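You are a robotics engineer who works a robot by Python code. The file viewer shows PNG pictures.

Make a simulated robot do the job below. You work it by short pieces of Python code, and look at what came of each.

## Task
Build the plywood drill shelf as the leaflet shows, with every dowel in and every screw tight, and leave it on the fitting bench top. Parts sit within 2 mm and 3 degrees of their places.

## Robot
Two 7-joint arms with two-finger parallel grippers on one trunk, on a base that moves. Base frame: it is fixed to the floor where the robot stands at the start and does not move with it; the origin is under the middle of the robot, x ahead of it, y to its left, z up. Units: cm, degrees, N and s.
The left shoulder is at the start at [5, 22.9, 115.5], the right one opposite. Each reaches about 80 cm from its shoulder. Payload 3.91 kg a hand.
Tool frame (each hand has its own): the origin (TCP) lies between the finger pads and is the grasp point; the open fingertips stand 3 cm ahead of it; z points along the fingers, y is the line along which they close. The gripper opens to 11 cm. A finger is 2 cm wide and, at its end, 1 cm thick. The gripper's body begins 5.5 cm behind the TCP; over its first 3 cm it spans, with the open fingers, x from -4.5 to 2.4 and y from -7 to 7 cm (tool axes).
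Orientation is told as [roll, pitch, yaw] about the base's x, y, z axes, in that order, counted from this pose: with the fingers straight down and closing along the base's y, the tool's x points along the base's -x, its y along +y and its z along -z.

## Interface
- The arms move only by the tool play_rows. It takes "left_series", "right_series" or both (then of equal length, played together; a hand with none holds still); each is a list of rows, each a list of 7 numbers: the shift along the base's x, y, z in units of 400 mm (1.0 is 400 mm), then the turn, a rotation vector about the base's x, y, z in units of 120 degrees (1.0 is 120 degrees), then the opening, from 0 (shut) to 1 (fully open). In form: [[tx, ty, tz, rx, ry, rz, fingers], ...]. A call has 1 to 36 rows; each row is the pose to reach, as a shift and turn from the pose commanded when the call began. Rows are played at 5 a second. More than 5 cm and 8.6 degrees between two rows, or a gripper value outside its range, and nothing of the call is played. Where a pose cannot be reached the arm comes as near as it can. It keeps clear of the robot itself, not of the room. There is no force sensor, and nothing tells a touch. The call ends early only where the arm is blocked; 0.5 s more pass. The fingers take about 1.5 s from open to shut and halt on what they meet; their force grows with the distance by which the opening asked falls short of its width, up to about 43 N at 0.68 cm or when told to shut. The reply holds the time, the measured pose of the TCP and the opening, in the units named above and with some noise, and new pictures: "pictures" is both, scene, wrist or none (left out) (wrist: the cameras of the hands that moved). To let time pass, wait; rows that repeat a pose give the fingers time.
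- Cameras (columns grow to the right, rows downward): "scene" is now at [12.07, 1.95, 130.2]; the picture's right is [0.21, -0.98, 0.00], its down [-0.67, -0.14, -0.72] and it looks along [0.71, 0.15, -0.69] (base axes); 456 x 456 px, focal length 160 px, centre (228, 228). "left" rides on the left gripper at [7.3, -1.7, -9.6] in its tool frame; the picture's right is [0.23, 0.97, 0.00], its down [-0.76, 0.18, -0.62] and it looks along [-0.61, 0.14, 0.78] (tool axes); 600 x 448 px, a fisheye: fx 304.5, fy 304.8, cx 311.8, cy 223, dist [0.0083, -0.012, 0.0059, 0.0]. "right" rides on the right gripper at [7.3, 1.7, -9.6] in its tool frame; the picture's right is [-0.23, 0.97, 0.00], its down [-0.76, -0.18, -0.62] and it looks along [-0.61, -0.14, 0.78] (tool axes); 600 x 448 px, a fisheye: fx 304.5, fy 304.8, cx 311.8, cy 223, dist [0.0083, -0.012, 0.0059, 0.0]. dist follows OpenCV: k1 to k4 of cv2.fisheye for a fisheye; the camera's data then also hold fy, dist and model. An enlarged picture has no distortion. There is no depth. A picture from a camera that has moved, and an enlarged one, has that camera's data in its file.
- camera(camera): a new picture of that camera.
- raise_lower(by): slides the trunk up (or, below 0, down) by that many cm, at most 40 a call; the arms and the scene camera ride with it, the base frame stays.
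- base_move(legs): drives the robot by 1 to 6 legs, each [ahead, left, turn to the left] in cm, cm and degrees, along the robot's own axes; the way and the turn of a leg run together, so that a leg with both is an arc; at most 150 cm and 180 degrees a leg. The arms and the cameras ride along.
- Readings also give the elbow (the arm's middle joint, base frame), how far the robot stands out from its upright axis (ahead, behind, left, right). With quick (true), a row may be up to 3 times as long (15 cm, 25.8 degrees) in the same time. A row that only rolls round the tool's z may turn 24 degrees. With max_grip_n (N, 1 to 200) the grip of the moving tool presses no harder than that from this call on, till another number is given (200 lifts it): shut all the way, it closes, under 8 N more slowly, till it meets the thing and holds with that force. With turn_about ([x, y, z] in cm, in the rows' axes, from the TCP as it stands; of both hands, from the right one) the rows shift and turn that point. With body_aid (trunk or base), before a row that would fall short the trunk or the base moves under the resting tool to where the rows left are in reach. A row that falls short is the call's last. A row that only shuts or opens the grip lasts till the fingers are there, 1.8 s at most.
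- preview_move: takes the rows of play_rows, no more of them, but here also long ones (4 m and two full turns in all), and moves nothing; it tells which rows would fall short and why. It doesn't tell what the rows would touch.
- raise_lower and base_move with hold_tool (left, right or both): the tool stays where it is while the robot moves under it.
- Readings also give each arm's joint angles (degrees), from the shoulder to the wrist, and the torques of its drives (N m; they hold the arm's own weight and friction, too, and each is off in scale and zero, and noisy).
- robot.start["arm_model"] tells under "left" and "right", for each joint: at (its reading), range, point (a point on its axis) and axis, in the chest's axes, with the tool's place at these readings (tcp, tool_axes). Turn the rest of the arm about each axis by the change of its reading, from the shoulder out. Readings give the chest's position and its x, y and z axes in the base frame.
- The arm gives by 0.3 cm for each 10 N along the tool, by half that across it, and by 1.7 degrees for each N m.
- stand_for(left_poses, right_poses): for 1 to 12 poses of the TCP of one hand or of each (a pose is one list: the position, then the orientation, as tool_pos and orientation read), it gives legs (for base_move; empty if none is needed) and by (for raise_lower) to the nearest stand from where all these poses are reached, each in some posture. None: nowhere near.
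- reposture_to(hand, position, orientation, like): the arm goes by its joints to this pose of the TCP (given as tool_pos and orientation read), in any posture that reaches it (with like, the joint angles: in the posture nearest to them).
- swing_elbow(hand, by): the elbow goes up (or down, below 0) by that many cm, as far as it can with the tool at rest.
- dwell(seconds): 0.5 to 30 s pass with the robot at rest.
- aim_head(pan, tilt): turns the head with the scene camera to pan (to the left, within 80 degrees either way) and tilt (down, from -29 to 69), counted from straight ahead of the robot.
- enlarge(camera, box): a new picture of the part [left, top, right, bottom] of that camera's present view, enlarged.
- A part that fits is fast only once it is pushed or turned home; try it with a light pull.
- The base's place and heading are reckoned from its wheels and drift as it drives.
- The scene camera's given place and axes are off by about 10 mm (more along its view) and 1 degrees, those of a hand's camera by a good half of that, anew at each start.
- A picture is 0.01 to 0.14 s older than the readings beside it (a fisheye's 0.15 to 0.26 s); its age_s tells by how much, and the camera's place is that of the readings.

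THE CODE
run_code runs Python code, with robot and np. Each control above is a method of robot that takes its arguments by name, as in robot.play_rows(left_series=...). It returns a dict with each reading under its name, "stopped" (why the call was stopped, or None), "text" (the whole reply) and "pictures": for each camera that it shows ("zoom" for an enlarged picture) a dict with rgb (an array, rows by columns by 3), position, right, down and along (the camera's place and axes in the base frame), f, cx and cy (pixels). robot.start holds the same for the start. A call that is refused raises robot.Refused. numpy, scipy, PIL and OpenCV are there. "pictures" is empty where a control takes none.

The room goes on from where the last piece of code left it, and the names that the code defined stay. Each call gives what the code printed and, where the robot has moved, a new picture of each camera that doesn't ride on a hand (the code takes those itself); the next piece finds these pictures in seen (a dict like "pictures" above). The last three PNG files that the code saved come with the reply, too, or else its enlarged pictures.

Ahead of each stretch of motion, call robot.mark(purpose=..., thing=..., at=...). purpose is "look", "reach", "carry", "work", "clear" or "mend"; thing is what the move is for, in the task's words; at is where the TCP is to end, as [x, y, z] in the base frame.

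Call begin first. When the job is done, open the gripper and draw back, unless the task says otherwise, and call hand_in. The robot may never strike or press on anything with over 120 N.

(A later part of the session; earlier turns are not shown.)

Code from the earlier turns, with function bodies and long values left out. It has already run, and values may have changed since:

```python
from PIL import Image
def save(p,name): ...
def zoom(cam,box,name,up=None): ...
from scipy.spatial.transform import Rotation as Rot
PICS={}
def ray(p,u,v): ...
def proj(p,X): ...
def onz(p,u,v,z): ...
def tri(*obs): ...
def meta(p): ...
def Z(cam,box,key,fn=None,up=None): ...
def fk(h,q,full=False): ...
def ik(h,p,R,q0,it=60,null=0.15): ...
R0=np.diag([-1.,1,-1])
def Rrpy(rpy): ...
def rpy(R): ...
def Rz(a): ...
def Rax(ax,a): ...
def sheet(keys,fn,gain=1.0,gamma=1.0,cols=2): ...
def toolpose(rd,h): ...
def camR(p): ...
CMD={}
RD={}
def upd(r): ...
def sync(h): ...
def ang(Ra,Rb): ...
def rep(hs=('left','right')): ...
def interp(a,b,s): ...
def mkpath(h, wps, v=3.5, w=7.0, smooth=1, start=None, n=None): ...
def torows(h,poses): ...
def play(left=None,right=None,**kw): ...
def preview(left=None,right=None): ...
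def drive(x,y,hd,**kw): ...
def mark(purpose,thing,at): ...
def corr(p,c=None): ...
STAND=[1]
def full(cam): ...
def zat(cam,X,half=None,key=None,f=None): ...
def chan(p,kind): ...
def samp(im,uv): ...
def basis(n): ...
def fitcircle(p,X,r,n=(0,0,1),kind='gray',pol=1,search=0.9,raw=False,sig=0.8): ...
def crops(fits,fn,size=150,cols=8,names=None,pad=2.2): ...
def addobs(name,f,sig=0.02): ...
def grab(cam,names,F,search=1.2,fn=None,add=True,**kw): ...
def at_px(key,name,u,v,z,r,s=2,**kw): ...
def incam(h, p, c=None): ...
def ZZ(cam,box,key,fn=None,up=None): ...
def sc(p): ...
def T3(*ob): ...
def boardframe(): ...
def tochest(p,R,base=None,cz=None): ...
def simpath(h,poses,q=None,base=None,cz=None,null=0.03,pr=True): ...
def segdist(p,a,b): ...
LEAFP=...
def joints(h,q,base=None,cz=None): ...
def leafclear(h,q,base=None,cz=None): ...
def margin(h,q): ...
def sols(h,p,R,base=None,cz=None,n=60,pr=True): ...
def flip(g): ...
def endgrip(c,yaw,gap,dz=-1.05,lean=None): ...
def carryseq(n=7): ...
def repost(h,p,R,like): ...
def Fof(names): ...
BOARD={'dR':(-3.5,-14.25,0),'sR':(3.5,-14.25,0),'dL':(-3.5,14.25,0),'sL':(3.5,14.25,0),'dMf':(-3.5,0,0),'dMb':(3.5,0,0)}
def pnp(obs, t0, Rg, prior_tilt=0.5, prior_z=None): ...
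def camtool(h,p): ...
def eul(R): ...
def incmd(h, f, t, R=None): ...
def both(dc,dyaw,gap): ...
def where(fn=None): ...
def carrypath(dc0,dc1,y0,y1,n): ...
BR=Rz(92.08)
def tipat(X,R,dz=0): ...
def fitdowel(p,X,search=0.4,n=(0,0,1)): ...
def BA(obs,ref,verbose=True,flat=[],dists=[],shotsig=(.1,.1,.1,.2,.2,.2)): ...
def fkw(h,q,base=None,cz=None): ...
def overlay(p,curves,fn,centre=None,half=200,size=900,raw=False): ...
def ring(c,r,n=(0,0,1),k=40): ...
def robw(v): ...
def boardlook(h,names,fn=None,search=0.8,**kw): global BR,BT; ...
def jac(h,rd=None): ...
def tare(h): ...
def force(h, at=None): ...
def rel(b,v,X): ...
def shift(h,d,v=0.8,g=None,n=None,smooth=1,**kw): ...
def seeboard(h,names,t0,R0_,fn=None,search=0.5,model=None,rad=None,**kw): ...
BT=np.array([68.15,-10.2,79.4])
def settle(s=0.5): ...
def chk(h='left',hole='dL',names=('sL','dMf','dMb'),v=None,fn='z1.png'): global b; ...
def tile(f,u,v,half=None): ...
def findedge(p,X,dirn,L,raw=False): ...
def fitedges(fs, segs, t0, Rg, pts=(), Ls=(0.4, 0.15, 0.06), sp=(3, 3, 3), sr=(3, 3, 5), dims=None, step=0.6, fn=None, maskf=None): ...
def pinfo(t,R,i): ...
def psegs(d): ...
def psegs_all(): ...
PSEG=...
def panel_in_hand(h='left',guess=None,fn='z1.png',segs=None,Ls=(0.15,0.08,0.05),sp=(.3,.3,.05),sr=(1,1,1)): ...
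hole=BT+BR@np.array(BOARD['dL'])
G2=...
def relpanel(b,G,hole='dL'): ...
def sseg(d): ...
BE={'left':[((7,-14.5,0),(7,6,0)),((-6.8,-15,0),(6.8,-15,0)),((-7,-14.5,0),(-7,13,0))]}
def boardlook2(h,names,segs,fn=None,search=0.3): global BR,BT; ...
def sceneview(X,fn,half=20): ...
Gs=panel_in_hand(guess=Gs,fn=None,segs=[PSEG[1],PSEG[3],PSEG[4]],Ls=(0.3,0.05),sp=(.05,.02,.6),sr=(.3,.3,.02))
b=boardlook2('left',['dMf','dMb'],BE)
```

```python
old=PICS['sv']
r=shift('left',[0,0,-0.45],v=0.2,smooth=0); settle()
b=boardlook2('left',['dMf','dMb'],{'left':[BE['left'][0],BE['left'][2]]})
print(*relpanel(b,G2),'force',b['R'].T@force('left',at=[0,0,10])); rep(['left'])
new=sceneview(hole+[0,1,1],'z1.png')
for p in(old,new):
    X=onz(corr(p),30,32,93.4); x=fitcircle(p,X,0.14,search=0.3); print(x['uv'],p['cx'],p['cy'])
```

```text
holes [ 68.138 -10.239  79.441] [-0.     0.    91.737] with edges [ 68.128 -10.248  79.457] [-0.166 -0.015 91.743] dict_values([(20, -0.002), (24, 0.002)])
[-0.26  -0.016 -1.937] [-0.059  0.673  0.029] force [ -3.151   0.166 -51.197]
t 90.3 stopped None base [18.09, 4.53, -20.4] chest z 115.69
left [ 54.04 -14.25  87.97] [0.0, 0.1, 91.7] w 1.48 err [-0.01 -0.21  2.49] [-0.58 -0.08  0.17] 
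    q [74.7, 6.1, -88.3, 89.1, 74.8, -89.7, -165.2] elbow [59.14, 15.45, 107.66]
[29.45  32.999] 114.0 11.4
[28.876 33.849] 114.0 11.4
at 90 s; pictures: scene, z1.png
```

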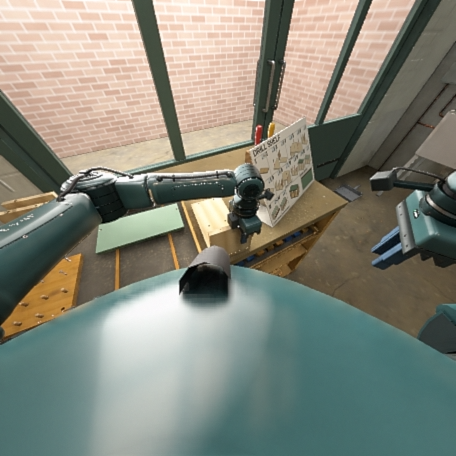

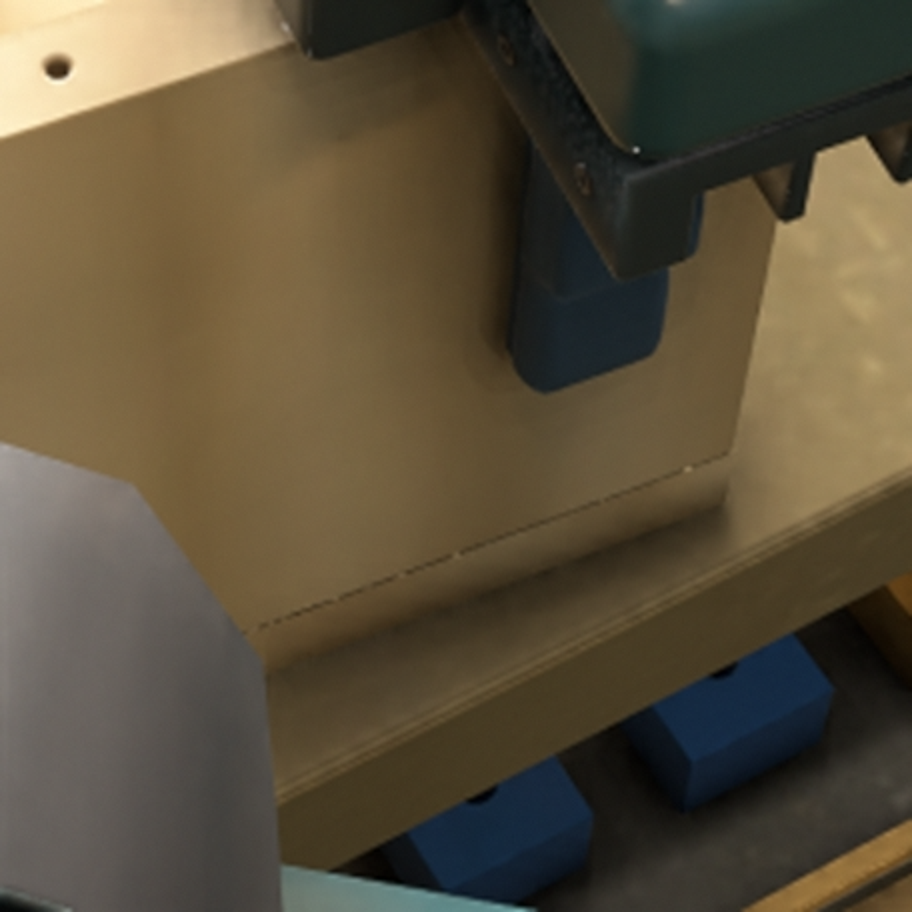

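```python
r=shift('left',[0,0,2.4],v=0.7,smooth=0); settle(); print(force('left')); rep(['left'])
def workpose(S,beta,camside,az=0):
    # robot frame; u runs from the holding hand to the driving hand, the base board points up
    u=Rz(az)@np.array([0,-np.cos(np.radians(beta)),np.sin(np.radians(beta))]); L=Rz(az)@np.array([0,np.sin(np.radians(beta)),np.cos(np.radians(beta))])
    y=camside*L; R=np.stack([np.cross(y,u),y,u],1); return np.array(S,float)-10*u,R,u
hd=RD['robot x, y, heading'][2]
def W(p,R): return robw(p)+[0,0,RD['chest position'][2]],Rz(RD['robot x, y, heading'][2])@R
for cs in(-1,1):
    p,R,u=workpose([40,10,-5],45,cs); print('camside',cs,R[:,0]); sols('left',*W(p,R),n=30)
a,bb,_=basis(-u); Rr=np.stack([a,bb,-u],1); print('right'); sols('right',*W(np.array([40,10,-5])+17*u,Rr),n=30)
```

```text
[-1.403  3.754 -3.906]
t 92.0 stopped None base [18.09, 4.53, -20.4] chest z 115.56
left [ 54.   -14.2   88.09] [0.0, 0.1, 91.6] w 1.48 err [-0.05 -0.16  0.21] [-0.58 -0.08  0.07] 
    q [74.8, 6.5, -88.3, 90.1, 74.8, -89.8, -164.8] elbow [59.12, 15.62, 107.36]
camside -1 [-1.  0.  0.]
[  8.  28. -13.  96. 164. -75.  -6.] margin 0 elbow [41. 35. 88.] leaf 38
[ 11. -10.  24.  96. 126. -98.  26.] margin 13 elbow [37. 17. 86.] leaf 38
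[  20.  -23.   41.   96.  114. -112.   34.] margin 0 elbow [38. 10. 89.] leaf 38
[  26.   51.  -51.   96. -164.  -75.  -34.] margin 0 elbow [48. 42. 97.] leaf 38
[  46.   56.  -79.   95. -150.  -81.  -47.] margin 14 elbow [ 52.  43. 103.] leaf 38
[  76.   53. -121.   95. -132.  -92.  -61.] margin 23 elbow [ 57.  40. 110.] leaf 38
[  92.   43. -146.   95. -121. -104.  -70.] margin 1 elbow [ 60.  35. 115.] leaf 38
[   6.   14.    1.   96.  -32.   81. -172.] margin 0 elbow [38. 29. 86.] leaf 38
[  11.   -9.   23.   95.  -53.   97. -155.] margin 14 elbow [37. 18. 86.] leaf 38
[ 14.  41. -31.  96.   1.  73. 159.] margin 13 elbow [45. 40. 93.] leaf 38
[  20.  -23.   41.   95.  -66.  112. -146.] margin 0 elbow [38. 10. 89.] leaf 38
[  81.   51. -128.   96.   51.   95.  117.] margin 19 elbow [ 58.  39. 111.] leaf 38
camside 1 [ 1.  0. -0.]
[  44.   56.  -76.   96. -151.  -80.  134.] margin 13 elbow [ 52.  43. 102.] leaf 38
[  67.   56. -108.   95. -138.  -88.  124.] margin 26 elbow [ 56.  41. 107.] leaf 38
[  7.   5.   9.  96. -41.  87.  16.] margin 28 elbow [37. 25. 85.] leaf 38
[  8.  27. -12.  96. -17.  76.  -5.] margin 39 elbow [41. 35. 88.] leaf 38
[ 17.  44. -36.  96.   6.  74. -25.] margin 41 elbow [46. 41. 94.] leaf 38
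[  75.   54. -118.   96.   47.   91.  -60.] margin 24 elbow [ 57.  40. 109.] leaf 38
[  83.   50. -131.   96.   52.   96.  -64.] margin 16 elbow [ 58.  38. 112.] leaf 38
[  92.   43. -147.   96.   60.  105.  -70.] margin 0 elbow [ 60.  35. 115.] leaf 38
right
[  74.    9.  -22.  103.   90. -112.  -96.] margin 3 elbow [ 41. -33. 109.] leaf 31
[  87.   28.  -45.  103.  108.  -88. -100.] margin 27 elbow [ 36. -41. 116.] leaf 33
[ 144.   34. -121.  103.  164.  -52. -138.] margin 0 elbow [ 24. -39. 137.] leaf 33
[-61. 140.  92. 103. -45.  63.  65.] margin 5 elbow [ 29. -44. 128.] leaf 33
[ 75.  12. -25. 103. -88. 108.  84.] margin 7 elbow [ 41. -34. 109.] leaf 33
[ 87.  28. -46. 103. -72.  88.  80.] margin 27 elbow [ 36. -41. 116.] leaf 33
[106.  38. -71. 103. -56.  71.  72.] margin 41 elbow [ 32. -44. 123.] leaf 33
[ 141.   36. -117.  103.  -21.   53.   46.] margin 29 elbow [ 25. -40. 135.] leaf 33
at 92 s; pictures: scene
```

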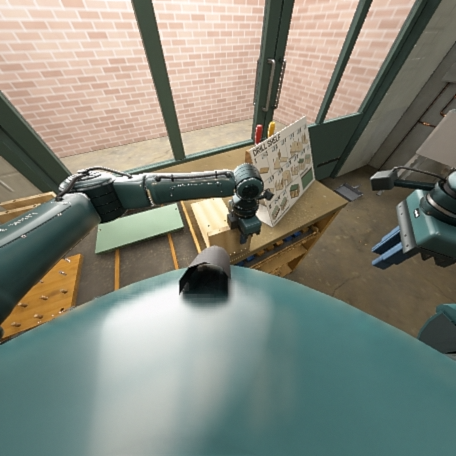

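```python
c=CMD['left']; Rb=Rz(eul(BR)[2]-180)@R0
sL=BT+BR@np.array(BOARD['sL']); ptop=sL+[0,0,14]
mark('reach','side panel',ptop-[0,0,5.3])
r=play(left=[[c[0],c[1],0.3]])
hov=tipat(ptop,Rb,2.5)
up=mkpath('left',[(c[0]+[0,0,9.7],None,0.3,3.0)],smooth=1)
turn=mkpath('left',[((up[-1][0]+hov)/2,Rz(90)@c[1],0.3),(hov,Rb,0.3)],w=8.2,smooth=1,start=up[-1])
print(preview(up+turn))
r=play(left=up+turn); settle(); rep(['left'])
f=full('left'); Image.fromarray(f['rgb']).resize((1200,896),Image.BICUBIC).save('z1.png')
sceneview(hole+[0,3.5,5],'z2.png',half=40)
```

```text
every row is in reach
t 99.2 stopped None base [18.09, 4.53, -20.4] chest z 115.53
left [53.71 -7.33 98.88] [0.1, -0.2, -88.2] w 3.28 err [-0.07 -0.15 -0.08] [-0.2  -0.11  0.06] 
    q [86.3, 18.7, -81.8, 107.6, 88.6, -97.5, 20.8] elbow [61.5, 21.55, 113.76]
at 99 s; pictures: scene, z1.png, z2.png
```

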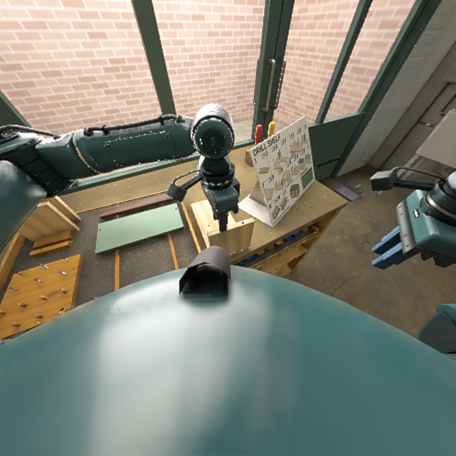

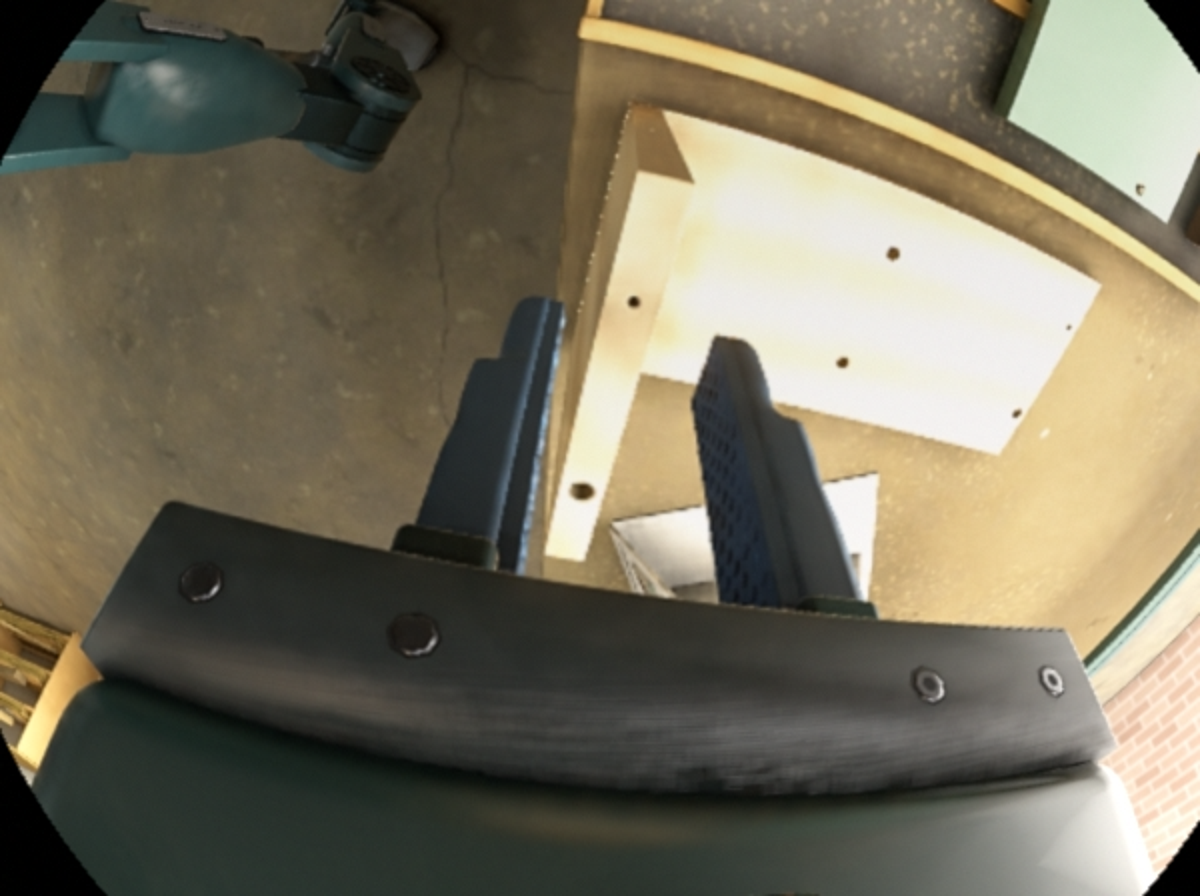

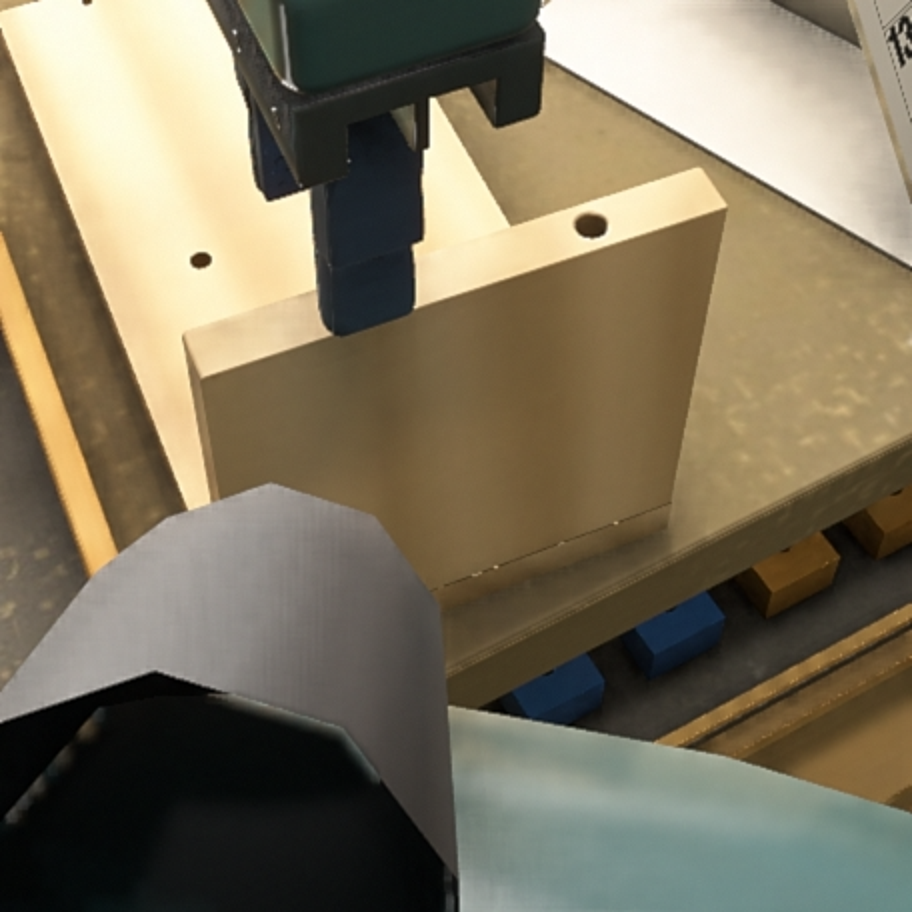

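```python
BOARD.update({'TdL':(-3.5,14.25,14),'TsL':(3.5,14.25,14),'TdMf':(-3.5,0,14),'TdMb':(3.5,0,14),'TdR':(-3.5,-14.25,14),'TsR':(3.5,-14.25,14)})
RAD={'TdL':.42,'TdR':.42,'TdMf':.42,'TdMb':.42,'TsL':.148,'TsR':.148}
b=boardlook2('left',['dMf','dMb','dR','sR'],{'left':[((7,-14.5,0),(7,12,0)),((-6.8,-15,0),(6.8,-15,0)),((-7,-14.5,0),(-7,0,0))]})
pp={}
for n in('TdL','TsL'):
    X=b['t']+b['R']@np.array(BOARD[n]); x=fitcircle(zat('left',X,f=b['f']),X,RAD[n],search=0.3); pp[n]=b['R'].T@(x['X']-b['t']); print(n,pp[n]-BOARD[n],x['r'],x['res'])
d=pp['TsL']-pp['TdL']; print('len',np.linalg.norm(d),'yaw',np.degrees(np.arctan2(d[1],d[0])))
# the piece in the tool frame, gripped over the screw with the palm on the top edge
RTB=(Rz(eul(BR)[2]-180)@R0).T@BR; TTB=-RTB@(np.array(BOARD['TsL'])-[0,0,5.45]); print(RTB,TTB)
LC=np.array([(x,y,z) for x in(-7,7) for y,z in((15,-1.5),(-15,-1.5),(-15,0),(15,14),(13.5,14),(0,-1.5),(0,0))],float)
def flipsim(q0,q1,corners,n=10,base=None):
    for s in np.linspace(0,1,n+1):
        q=np.array(q0)+(np.array(q1)-q0)*s; T,R=fkw('left',q,base); C=(corners@RTB.T+TTB)@R.T+T; Tc,Rc=fk('left',q); Cc=(corners@RTB.T+TTB)@Rc.T+Tc
        com=R@(RTB@np.array([0,4.5,1.7])+TTB); M=R.T@np.cross(com/100,[0,0,-5.8])
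        print('%.1f'%s,'TCP',T.round(0),'z',R[:,2].round(2),'minz %.0f'%C[:,2].min(),'leaf %.0f'%np.linalg.norm(C[:,None]-LEAFP[None],axis=2).min(),'min ahead %.0f'%Cc[:,0].min(),'maxz %.0f'%C[:,2].max(),'M',M.round(2),'wrist',joints('left',q,base)[2].round(0))
p,R,u=workpose([40,10,-4],45,1); q1,e,a=ik('left',p,R,[45,52,-77,96,28,80,-46],null=0); print(q1,e)
q0=simpath('left',[[ptop+[0,0,-5.45+9],Rb]])[0][0]
flipsim(q0,q1,LC)
```

```text
holes [ 68.205 -10.246  79.348] [ 0.007  0.051 91.479] with edges [ 68.197 -10.239  79.364] [ 0.013  0.092 91.463] dict_values([(26, -0.002), (13, -0.002), (14, 0.004)])
TdL [ 0.08  -0.002  0.   ] 0.401213870008611 0.005398346880754884
TsL [ 0.03  -0.004  0.   ] 0.14329578928822295 0.0033459045437240903
len 6.950414063154373 yaw -0.018389684080360045
[[ 1.  0.  0.]
 [-0. -1.  0.]
 [ 0.  0. -1.]] [-3.5  14.25  8.55]
[ 44.664  56.948 -76.194  97.059  30.029  79.067 -45.426] 2.6586074758753436e-14
left [53.8 -7.2 97. ] [ 89.  20. -88. 108.  90. -92.  21.] e 0.00 0.0 elbow [ 62.  22. 115.]
0.0 TCP [54. -7. 97.] z [-0. -0. -1.] minz 87 leaf 10 min ahead 36 maxz 102 M [ 0.57  0.2  -0.  ] wrist [ 54.  -7. 116.]
0.1 TCP [ 56. -11.  96.] z [-0.04 -0.3  -0.95] minz 84 leaf 4 min ahead 38 maxz 104 M [ 0.52  0.31 -0.18] wrist [ 56.  -6. 114.]
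0.2 TCP [ 58. -15.  96.] z [-0.03 -0.57 -0.82] minz 86 leaf 2 min ahead 42 maxz 107 M [ 0.46  0.39 -0.32] wrist [ 59.  -4. 112.]
0.3 TCP [ 61. -17.  97.] z [ 0.01 -0.78 -0.63] minz 88 leaf 1 min ahead 45 maxz 109 M [ 0.39  0.43 -0.42] wrist [ 61.  -2. 109.]
0.4 TCP [ 64. -17.  99.] z [ 0.08 -0.91 -0.4 ] minz 92 leaf 3 min ahead 47 maxz 112 M [ 0.32  0.43 -0.45] wrist [ 63.   0. 107.]
0.5 TCP [ 66. -16. 101.] z [ 0.12 -0.98 -0.15] minz 96 leaf 1 min ahead 46 maxz 121 M [ 0.24  0.39 -0.43] wrist [ 64.   3. 104.]
0.6 TCP [ 68. -13. 103.] z [ 0.14 -0.99  0.09] minz 99 leaf 2 min ahead 44 maxz 128 M [ 0.17  0.31 -0.36] wrist [ 65.   6. 101.]
0.7 TCP [ 68.  -9. 104.] z [ 0.1  -0.95  0.3 ] minz 99 leaf 4 min ahead 41 maxz 134 M [ 0.09  0.21 -0.25] wrist [66.  9. 98.]
0.8 TCP [ 67.  -4. 105.] z [ 0.02 -0.87  0.48] minz 100 leaf 10 min ahead 38 maxz 136 M [ 0.02  0.09 -0.12] wrist [66. 12. 96.]
0.9 TCP [ 65.   1. 105.] z [-0.1  -0.78  0.62] minz 100 leaf 17 min ahead 34 maxz 136 M [-0.05 -0.03  0.02] wrist [66. 16. 93.]
1.0 TCP [ 62.   7. 104.] z [-0.25 -0.66  0.71] minz 100 leaf 25 min ahead 29 maxz 132 M [-0.12 -0.14  0.14] wrist [66. 19. 91.]
at 99 s; pictures: 532_zoom.png, 533_zoom.png, 534_zoom.png
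```

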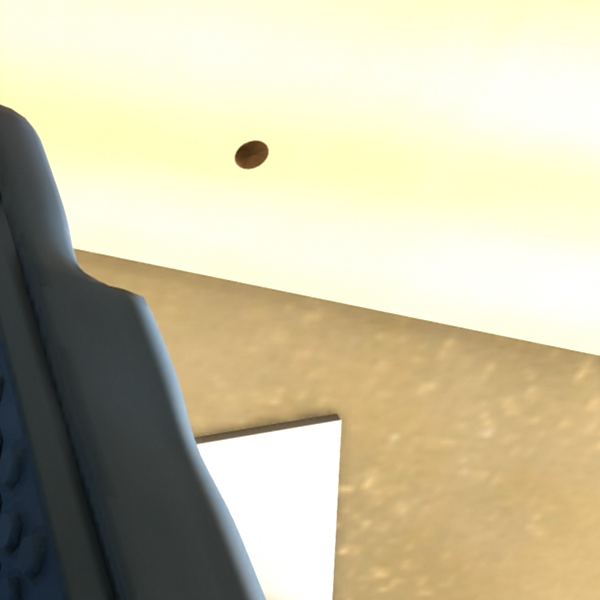

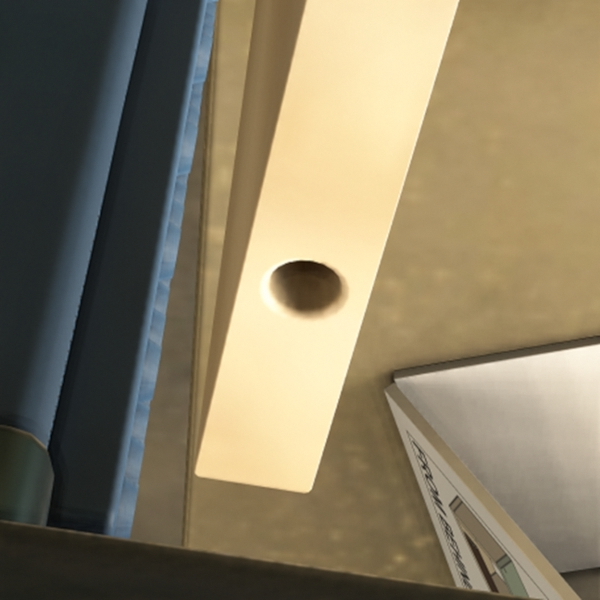

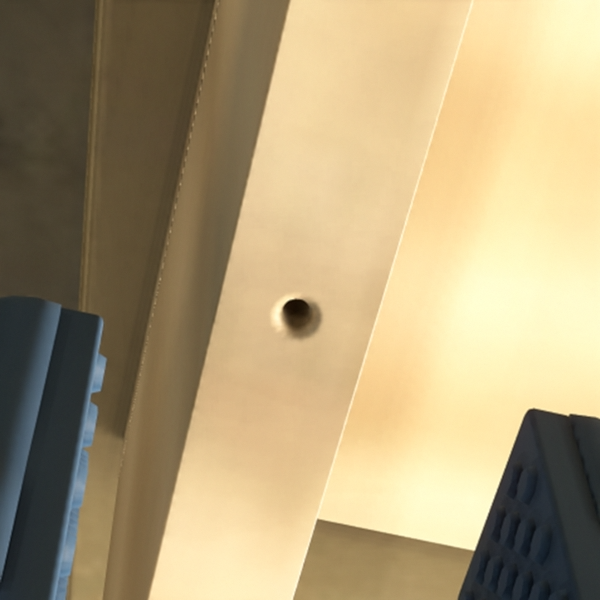

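```python
PANP=np.array([[x,y,z] for x in(83,89.5) for y in np.linspace(41,55.5,6) for z in(80,86,93)])
def clearsim(qs,corners,base,extra=None):
    E=[np.linspace(corners[i],corners[j],6) for i in range(len(corners)) for j in range(i) if np.sum(np.abs(corners[i]-corners[j])>0.01)==1]; E=np.vstack(E)
    rh=[fkw('right',RD['right_joint angles'],base)]; T,R=rh[0]; RH=np.array([T+R@v for v in([0,0,3],[0,0,-8],[9,1.7,-11],[0,0,-19])]+[joints('right',RD['right_joint angles'],base)[1]])
    for q in qs:
        T,R=fkw('left',q,base); C=(E@RTB.T+TTB)@R.T+T; dd=lambda Q: np.linalg.norm(C[:,None]-Q[None],axis=2).min()
        print(T.round(0),'minz %.0f leaf %.0f panels %.0f right hand %.0f'%(C[:,2].min(),dd(LEAFP),dd(PANP),dd(RH)),'wrist',joints('left',q,base)[2].round(0),'max y %.0f'%C[:,1].max())
clearsim(np.linspace(q0,q1,8),LC,[18.1,4.5,55])
pt=b['tc']+b['Rc']@(np.array(BOARD['TsL'])+[0.02,0,0]); Rg=b['Rc']@RTB.T; pk=pt-[0,0,5.38]
r=play(left=mkpath('left',[(pk+[0,0,1],Rg,0.28,2.8),(pk,Rg,0.26,0.6)]))
r=play(left=[[pk,Rg,0.0]]); settle(); tare('left')
mark('carry','shelf (base and side panel)',pk+[0,0,9])
r=shift('left',[0,0,2.0],v=0.5); settle(); rep(['left']); print('force',force('left',at=RTB@np.array([0,4.5,1.7])+TTB))
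sceneview(hole+[5,3.5,3],'z2.png',half=45)
f=full('left'); Image.fromarray(f['rgb']).resize((1200,896),Image.BICUBIC).save('z1.png')
```

```text
[38. 36. 97.] minz 87 leaf 61 panels 29 right hand 21 wrist [ 38.  36. 116.] max y 65
[45. 37. 96.] minz 84 leaf 59 panels 18 right hand 20 wrist [ 37.  40. 113.] max y 65
[49. 40. 97.] minz 88 leaf 60 panels 15 right hand 22 wrist [ 35.  44. 110.] max y 67
[50. 44. 99.] minz 93 leaf 63 panels 21 right hand 23 wrist [ 33.  47. 106.] max y 71
[ 48.  48. 102.] minz 99 leaf 66 panels 25 right hand 24 wrist [ 29.  50. 102.] max y 74
[ 43.  49. 104.] minz 100 leaf 69 panels 31 right hand 24 wrist [26. 52. 98.] max y 72
[ 36.  49. 105.] minz 100 leaf 71 panels 40 right hand 27 wrist [21. 54. 94.] max y 66
[ 27.  47. 104.] minz 100 leaf 74 panels 51 right hand 33 wrist [16. 55. 91.] max y 58
t 104.1 stopped None base [18.09, 4.53, -20.4] chest z 115.53
left [53.68 -7.06 90.11] [-0.6, 0.2, -88.5] w 1.46 err [-0.12 -0.09 -0.04] [0.01 0.43 0.06] 
    q [77.4, 19.3, -88.5, 106.5, 78.4, -90.8, 18.8] elbow [60.95, 22.17, 109.2]
force [0.923 0.006 5.409]
at 104 s; pictures: scene, z2.png, z1.png
```

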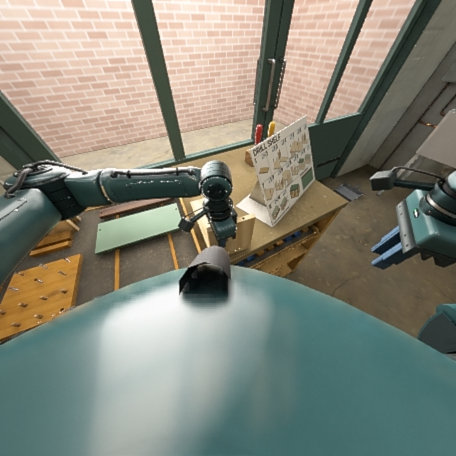

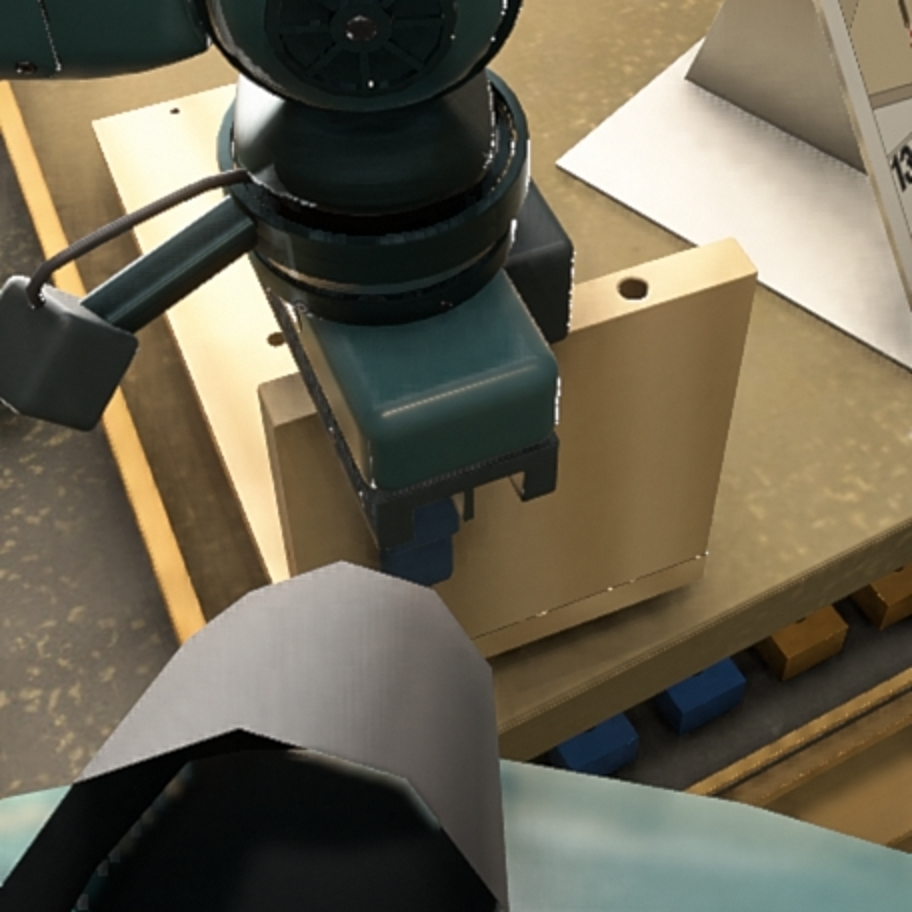

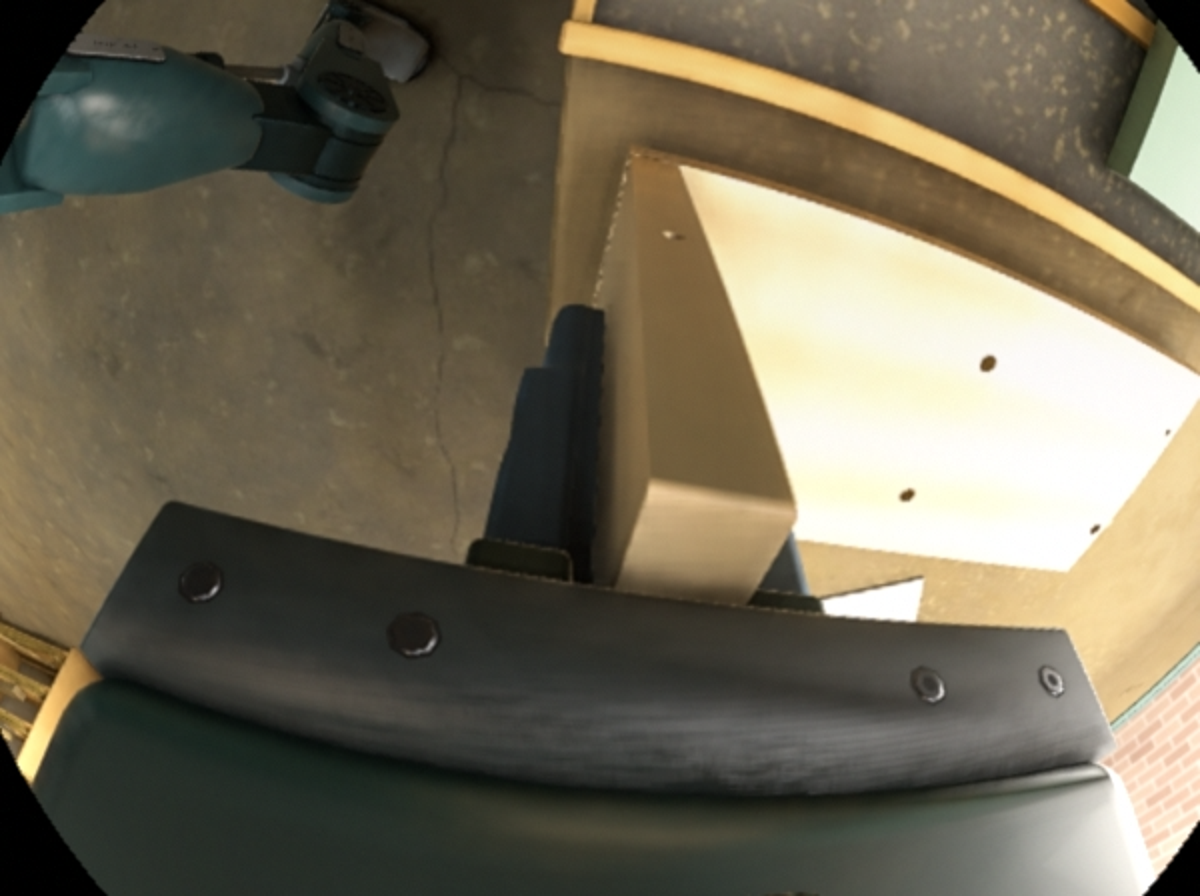

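```python
LSEG={'left':[((7,-13,0),(7,12,0)),((-7,-14.5,0),(-7,4,0)),((-6.8,-15,0),(3,-15,0))]}
def piece_in_hand(guess,names=('dMf','dMb','dR','sR'),segs=LSEG,fn=None,search=0.6):
    f=full('left'); T,Rt=camtool('left',f)
    t,R,e,fits,f=seeboard('left',list(names),T+Rt@guess[0],Rt@guess[1],None,search=search,prior_tilt=2)
    t,R,i=fitedges([f],segs,t,R,pts=[(x['p'],x['uv'],BOARD[x['name']],0.002+x['res']) for x in fits],Ls=(0.3,0.1),sr=(2,2,2),step=1.0,fn=fn)
    tp,Rp=Rt.T@(t-T),Rt.T@R; print('piece in hand: screw',tp+Rp@[3.5,14.25,-1.5],'turn',eul(Rp@RTB.T),'inl',i['inl'],'sd',i['sd'].round(2)); return tp,Rp
GL=piece_in_hand((TTB,RTB))
r=shift('left',[0,0,7.3],v=2.0,smooth=2)
r=drive(18.1,4.5,55); STAND[0]=3; rep(); settle()
GL=piece_in_hand(GL,fn='z1.png')
```

```text
piece in hand: screw [-0.106 -0.03  10.238] turn [ 0.359 -0.121 -0.047] inl 1.0 sd [0.01 0.   0.01 0.05 0.03 0.02]
t 109.2 stopped None base [17.96, 4.72, 56.1] chest z 115.53
left [37.9  36.74 97.37] [-0.3, 0.0, -12.0] w 1.46 err [0. 0. 0.] [0. 0. 0.] 
    q [83.7, 18.8, -81.8, 107.8, 86.3, -97.6, 20.2] elbow [11.56, 50.72, 112.61]
right [ 57.71   8.97 102.  ] [-0.1, 0.0, -63.1] w 2.42 err [0. 0. 0.] [0. 0. 0.] 
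    q [113.5, 89.4, -98.8, 143.8, -77.8, 98.5, -5.3] elbow [66.76, -19.17, 116.16]
piece in hand: screw [-0.108 -0.038 10.251] turn [ 0.394 -0.147 -0.083] inl 1.0 sd [0.01 0.01 0.01 0.02 0.04 0.02]
at 110 s; pictures: scene, z1.png
```

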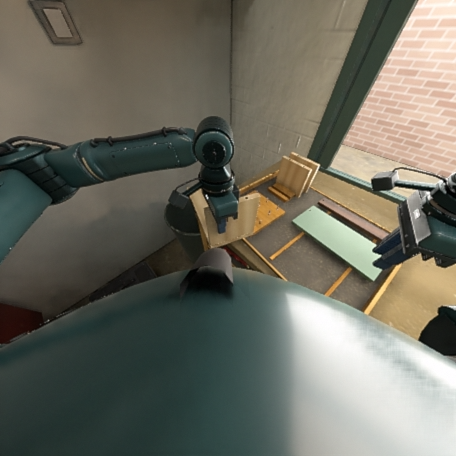

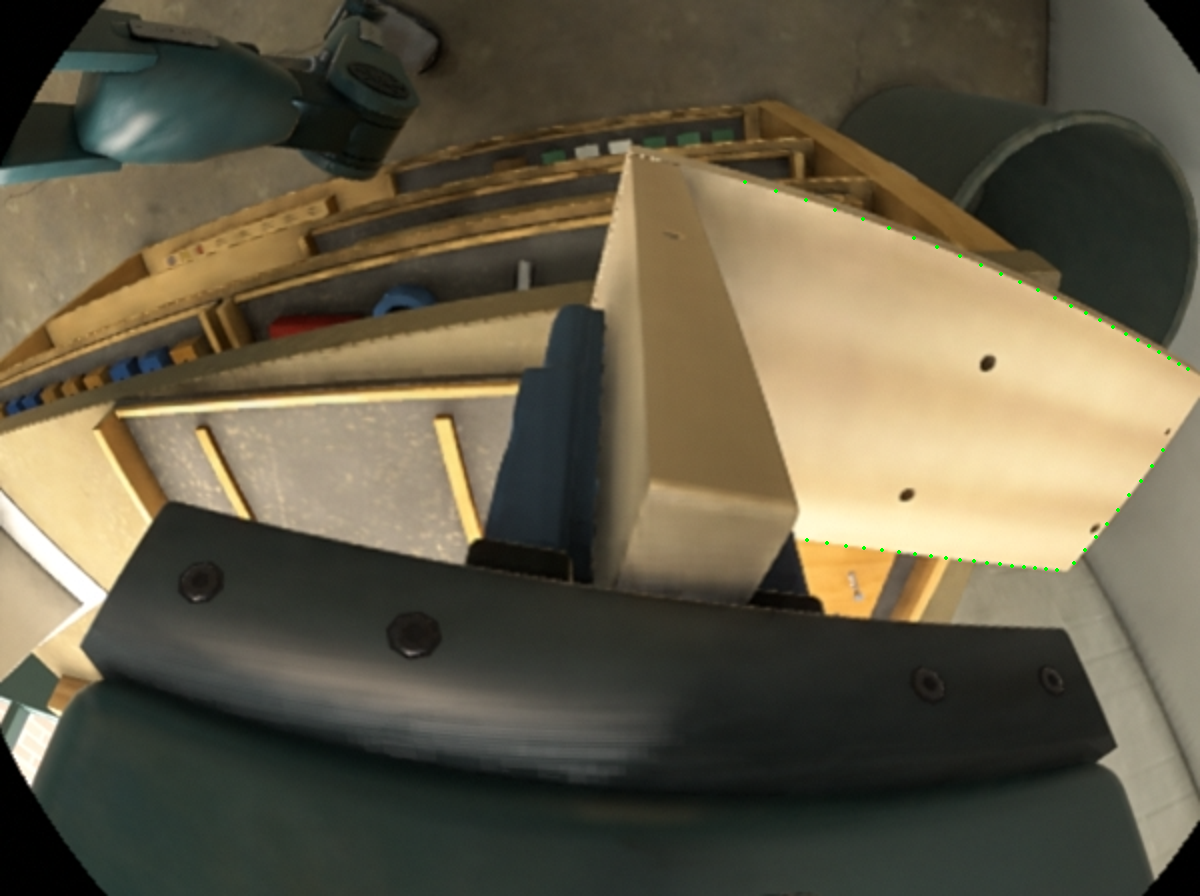

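```python
def jointpath(h,q1,n,end=None,q0=None,g=None,via=None):
    # rows that follow a straight line in joint space, pinned to the present command and the end pose
    q0=np.array(RD[h+'_joint angles'] if q0 is None else q0,float); out=[]; A=fkw(h,q0); B=fkw(h,q1); end=end or B
    dA=(CMD[h][0]-A[0],Rot.from_matrix(CMD[h][1]@A[1].T).as_rotvec()); dB=(end[0]-B[0],Rot.from_matrix(end[1]@B[1].T).as_rotvec()); g0=CMD[h][2]; g=g0 if g is None else g
    for k in range(1,n+1):
        s=k/n; s=0.6*s+0.4*(3*s*s-2*s**3); q=q0+(np.array(q1)-q0)*s
        if via is not None: q=q+np.array(via)*np.sin(np.pi*s)
        T,R=fkw(h,q); out.append([T+dA[0]*(1-s)+dB[0]*s,Rot.from_rotvec(dA[1]*(1-s)+dB[1]*s).as_matrix()@R,g0+(g-g0)*s])
    return out
def steps(h,P):
    Q=[CMD[h]]+P; return round(max(np.linalg.norm(a[0]-b_[0]) for a,b_ in zip(Q,Q[1:])),2),round(max(ang(a[1],b_[1]) for a,b_ in zip(Q,Q[1:])),2)
QL0=np.array(RD['left_joint angles']); LIFTED=[CMD['left'][0].copy(),CMD['left'][1].copy(),0]
pw,Rw,uw=workpose([40,10,-4],45,1); endw=W(pw,Rw)
pF=jointpath('left',q1,32,end=endw); print(steps('left',pF),preview(pF))
clearsim(np.linspace(QL0,q1,6),LC,RD['robot x, y, heading'])
print(onz(corr(full('left')),525,25,0),onz(corr(full('left')),523,5,0))
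```

```text
(np.float64(1.75), np.float64(6.34)) every row is in reach
[38. 37. 97.] minz 87 leaf 62 panels 30 right hand 20 wrist [ 38.  37. 116.] max y 66
[46. 39. 96.] minz 85 leaf 61 panels 17 right hand 21 wrist [ 36.  42. 112.] max y 67
[50. 45. 98.] minz 91 leaf 64 panels 21 right hand 24 wrist [ 32.  47. 106.] max y 72
[ 47.  49. 102.] minz 98 leaf 68 panels 27 right hand 25 wrist [ 28.  51. 101.] max y 75
[ 38.  50. 105.] minz 100 leaf 71 panels 37 right hand 25 wrist [22. 53. 96.] max y 69
[ 26.  47. 104.] minz 100 leaf 74 panels 52 right hand 33 wrist [15. 55. 91.] max y 59
[ 20.084 115.403   0.   ] [ 12.458 113.102   0.   ]
at 110 s; pictures: scene
```

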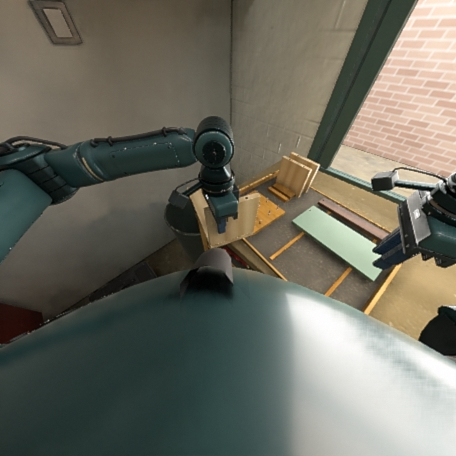

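```python
def bump(P,dz,at=0.2,wd=0.2):
    n=len(P); return [[p+np.array([0,0,dz*(np.exp(-0.5*(((k+1)/n-at)/wd)**2))*min((k+1)/n/0.12,1)*min((n-1-k)/n/0.12,1)]),R,g] for k,(p,R,g) in enumerate(P)]
pF=bump(pF,2.5); print(steps('left',pF),preview(pF))
mark('carry','shelf (base and side panel)',endw[0])
r=play(left=pF); settle(); rep(['left'])
GL2=piece_in_hand(GL,fn='z1.png',search=1.0)
```

```text
(np.float64(1.75), np.float64(6.34)) every row is in reach
t 117.2 stopped None base [17.96, 4.72, 56.0] chest z 115.4
left [ 26.16  47.62 104.55] [134.8, -0.2, -124.1] w 1.46 err [-0.02  0.19  0.09] [-0.05  0.28 -0.1 ] 
    q [55.5, 57.6, -90.4, 97.0, 35.9, 82.2, -50.0] elbow [-10.79, 48.1, 104.98]
dropped ['dMf', 'dMb', 'dR', 'sR']
Traceback (most recent call last):
  File "code69", line 5, in piece_in_hand
    t,R,e,fits,f=seeboard('left',list(names),T+Rt@guess[0],Rt@guess[1],None,search=search,prior_tilt=2)
                 ~~~~~~~~^^^^^^^^^^^^^^^^^^^^^^^^^^^^^^^^^^^^^^^^^^^^^^^^^^^^^^^^^^^^^^^^^^^^^^^^^^^^^^
  File "code43", line 12, in seeboard
    t,R,e=pnp([(x['p'],x['uv'],model[x['name']],0.005+x['res']) for x in good],t0,R0_,**kw)
          ~~~^^^^^^^^^^^^^^^^^^^^^^^^^^^^^^^^^^^^^^^^^^^^^^^^^^^^^^^^^^^^^^^^^^^^^^^^^^^^^^
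  File "code25", line 11, in pnp
    s=least_squares(f,np.zeros(6),loss='soft_l1',f_scale=2.5); x=s.x
  File "code25", line 9, in f
    e=(np.cross(D,Xm@R.T+t0+x[:3]-O)/sg[:,None]).ravel()
                  ~~^~~~
ValueError: matmul: Input operand 1 has a mismatch in its core dimension 0, with gufunc signature (n?,k),(k,m?)->(n?,m?) (size 3 is different from 0)
at 117 s; pictures: scene, 588_zoom.png, 589_zoom.png, 590_zoom.png
```

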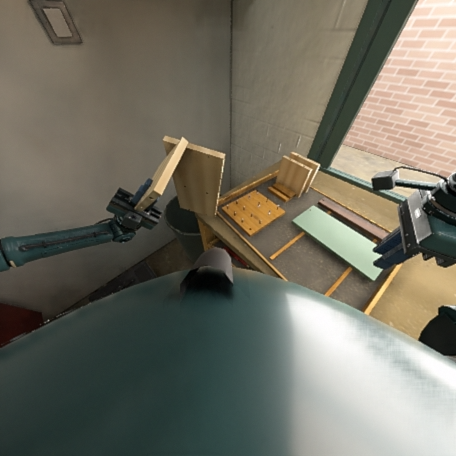

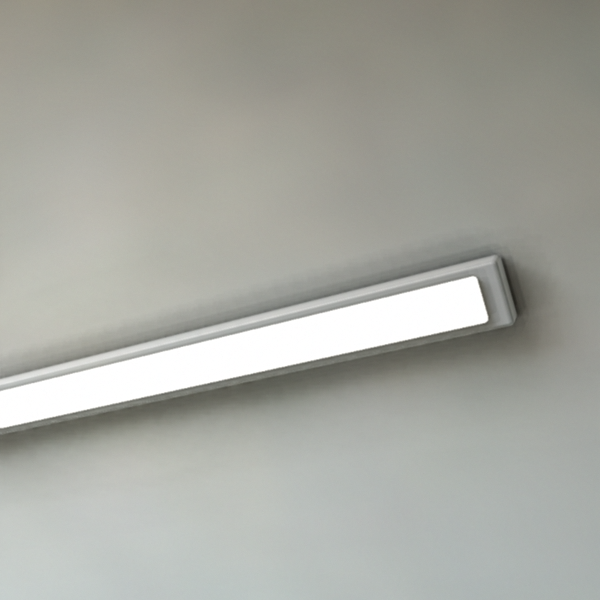

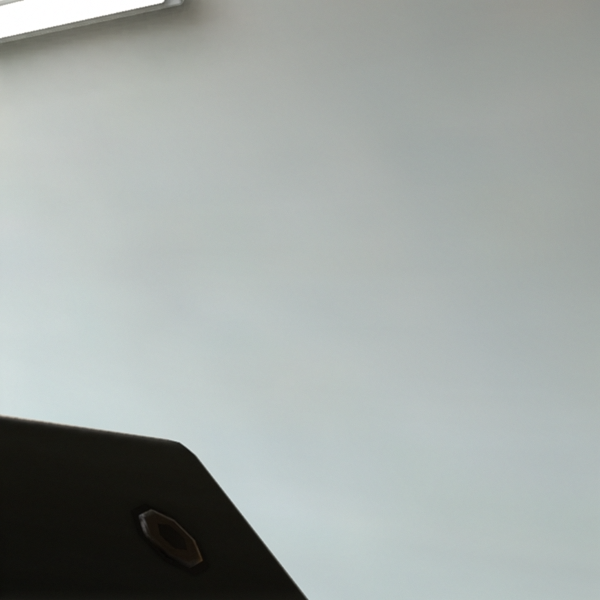

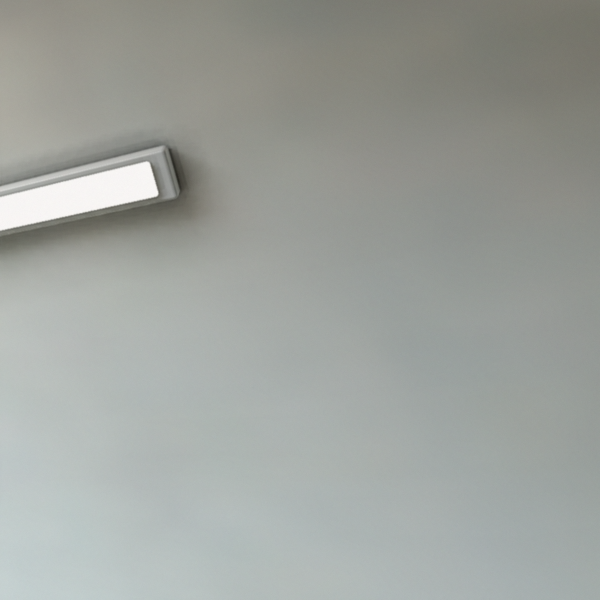

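```python
ZZ('scene',[115,120,245,250],'M1','z1.png',2)
f=full('left'); Image.fromarray(f['rgb']).resize((1200,896),Image.BICUBIC).save('z2.png')
ZZ('scene',[210,145,330,265],'M2','z3.png',2)
```

```text
at 117 s; pictures: z1.png, z2.png, z3.png
```

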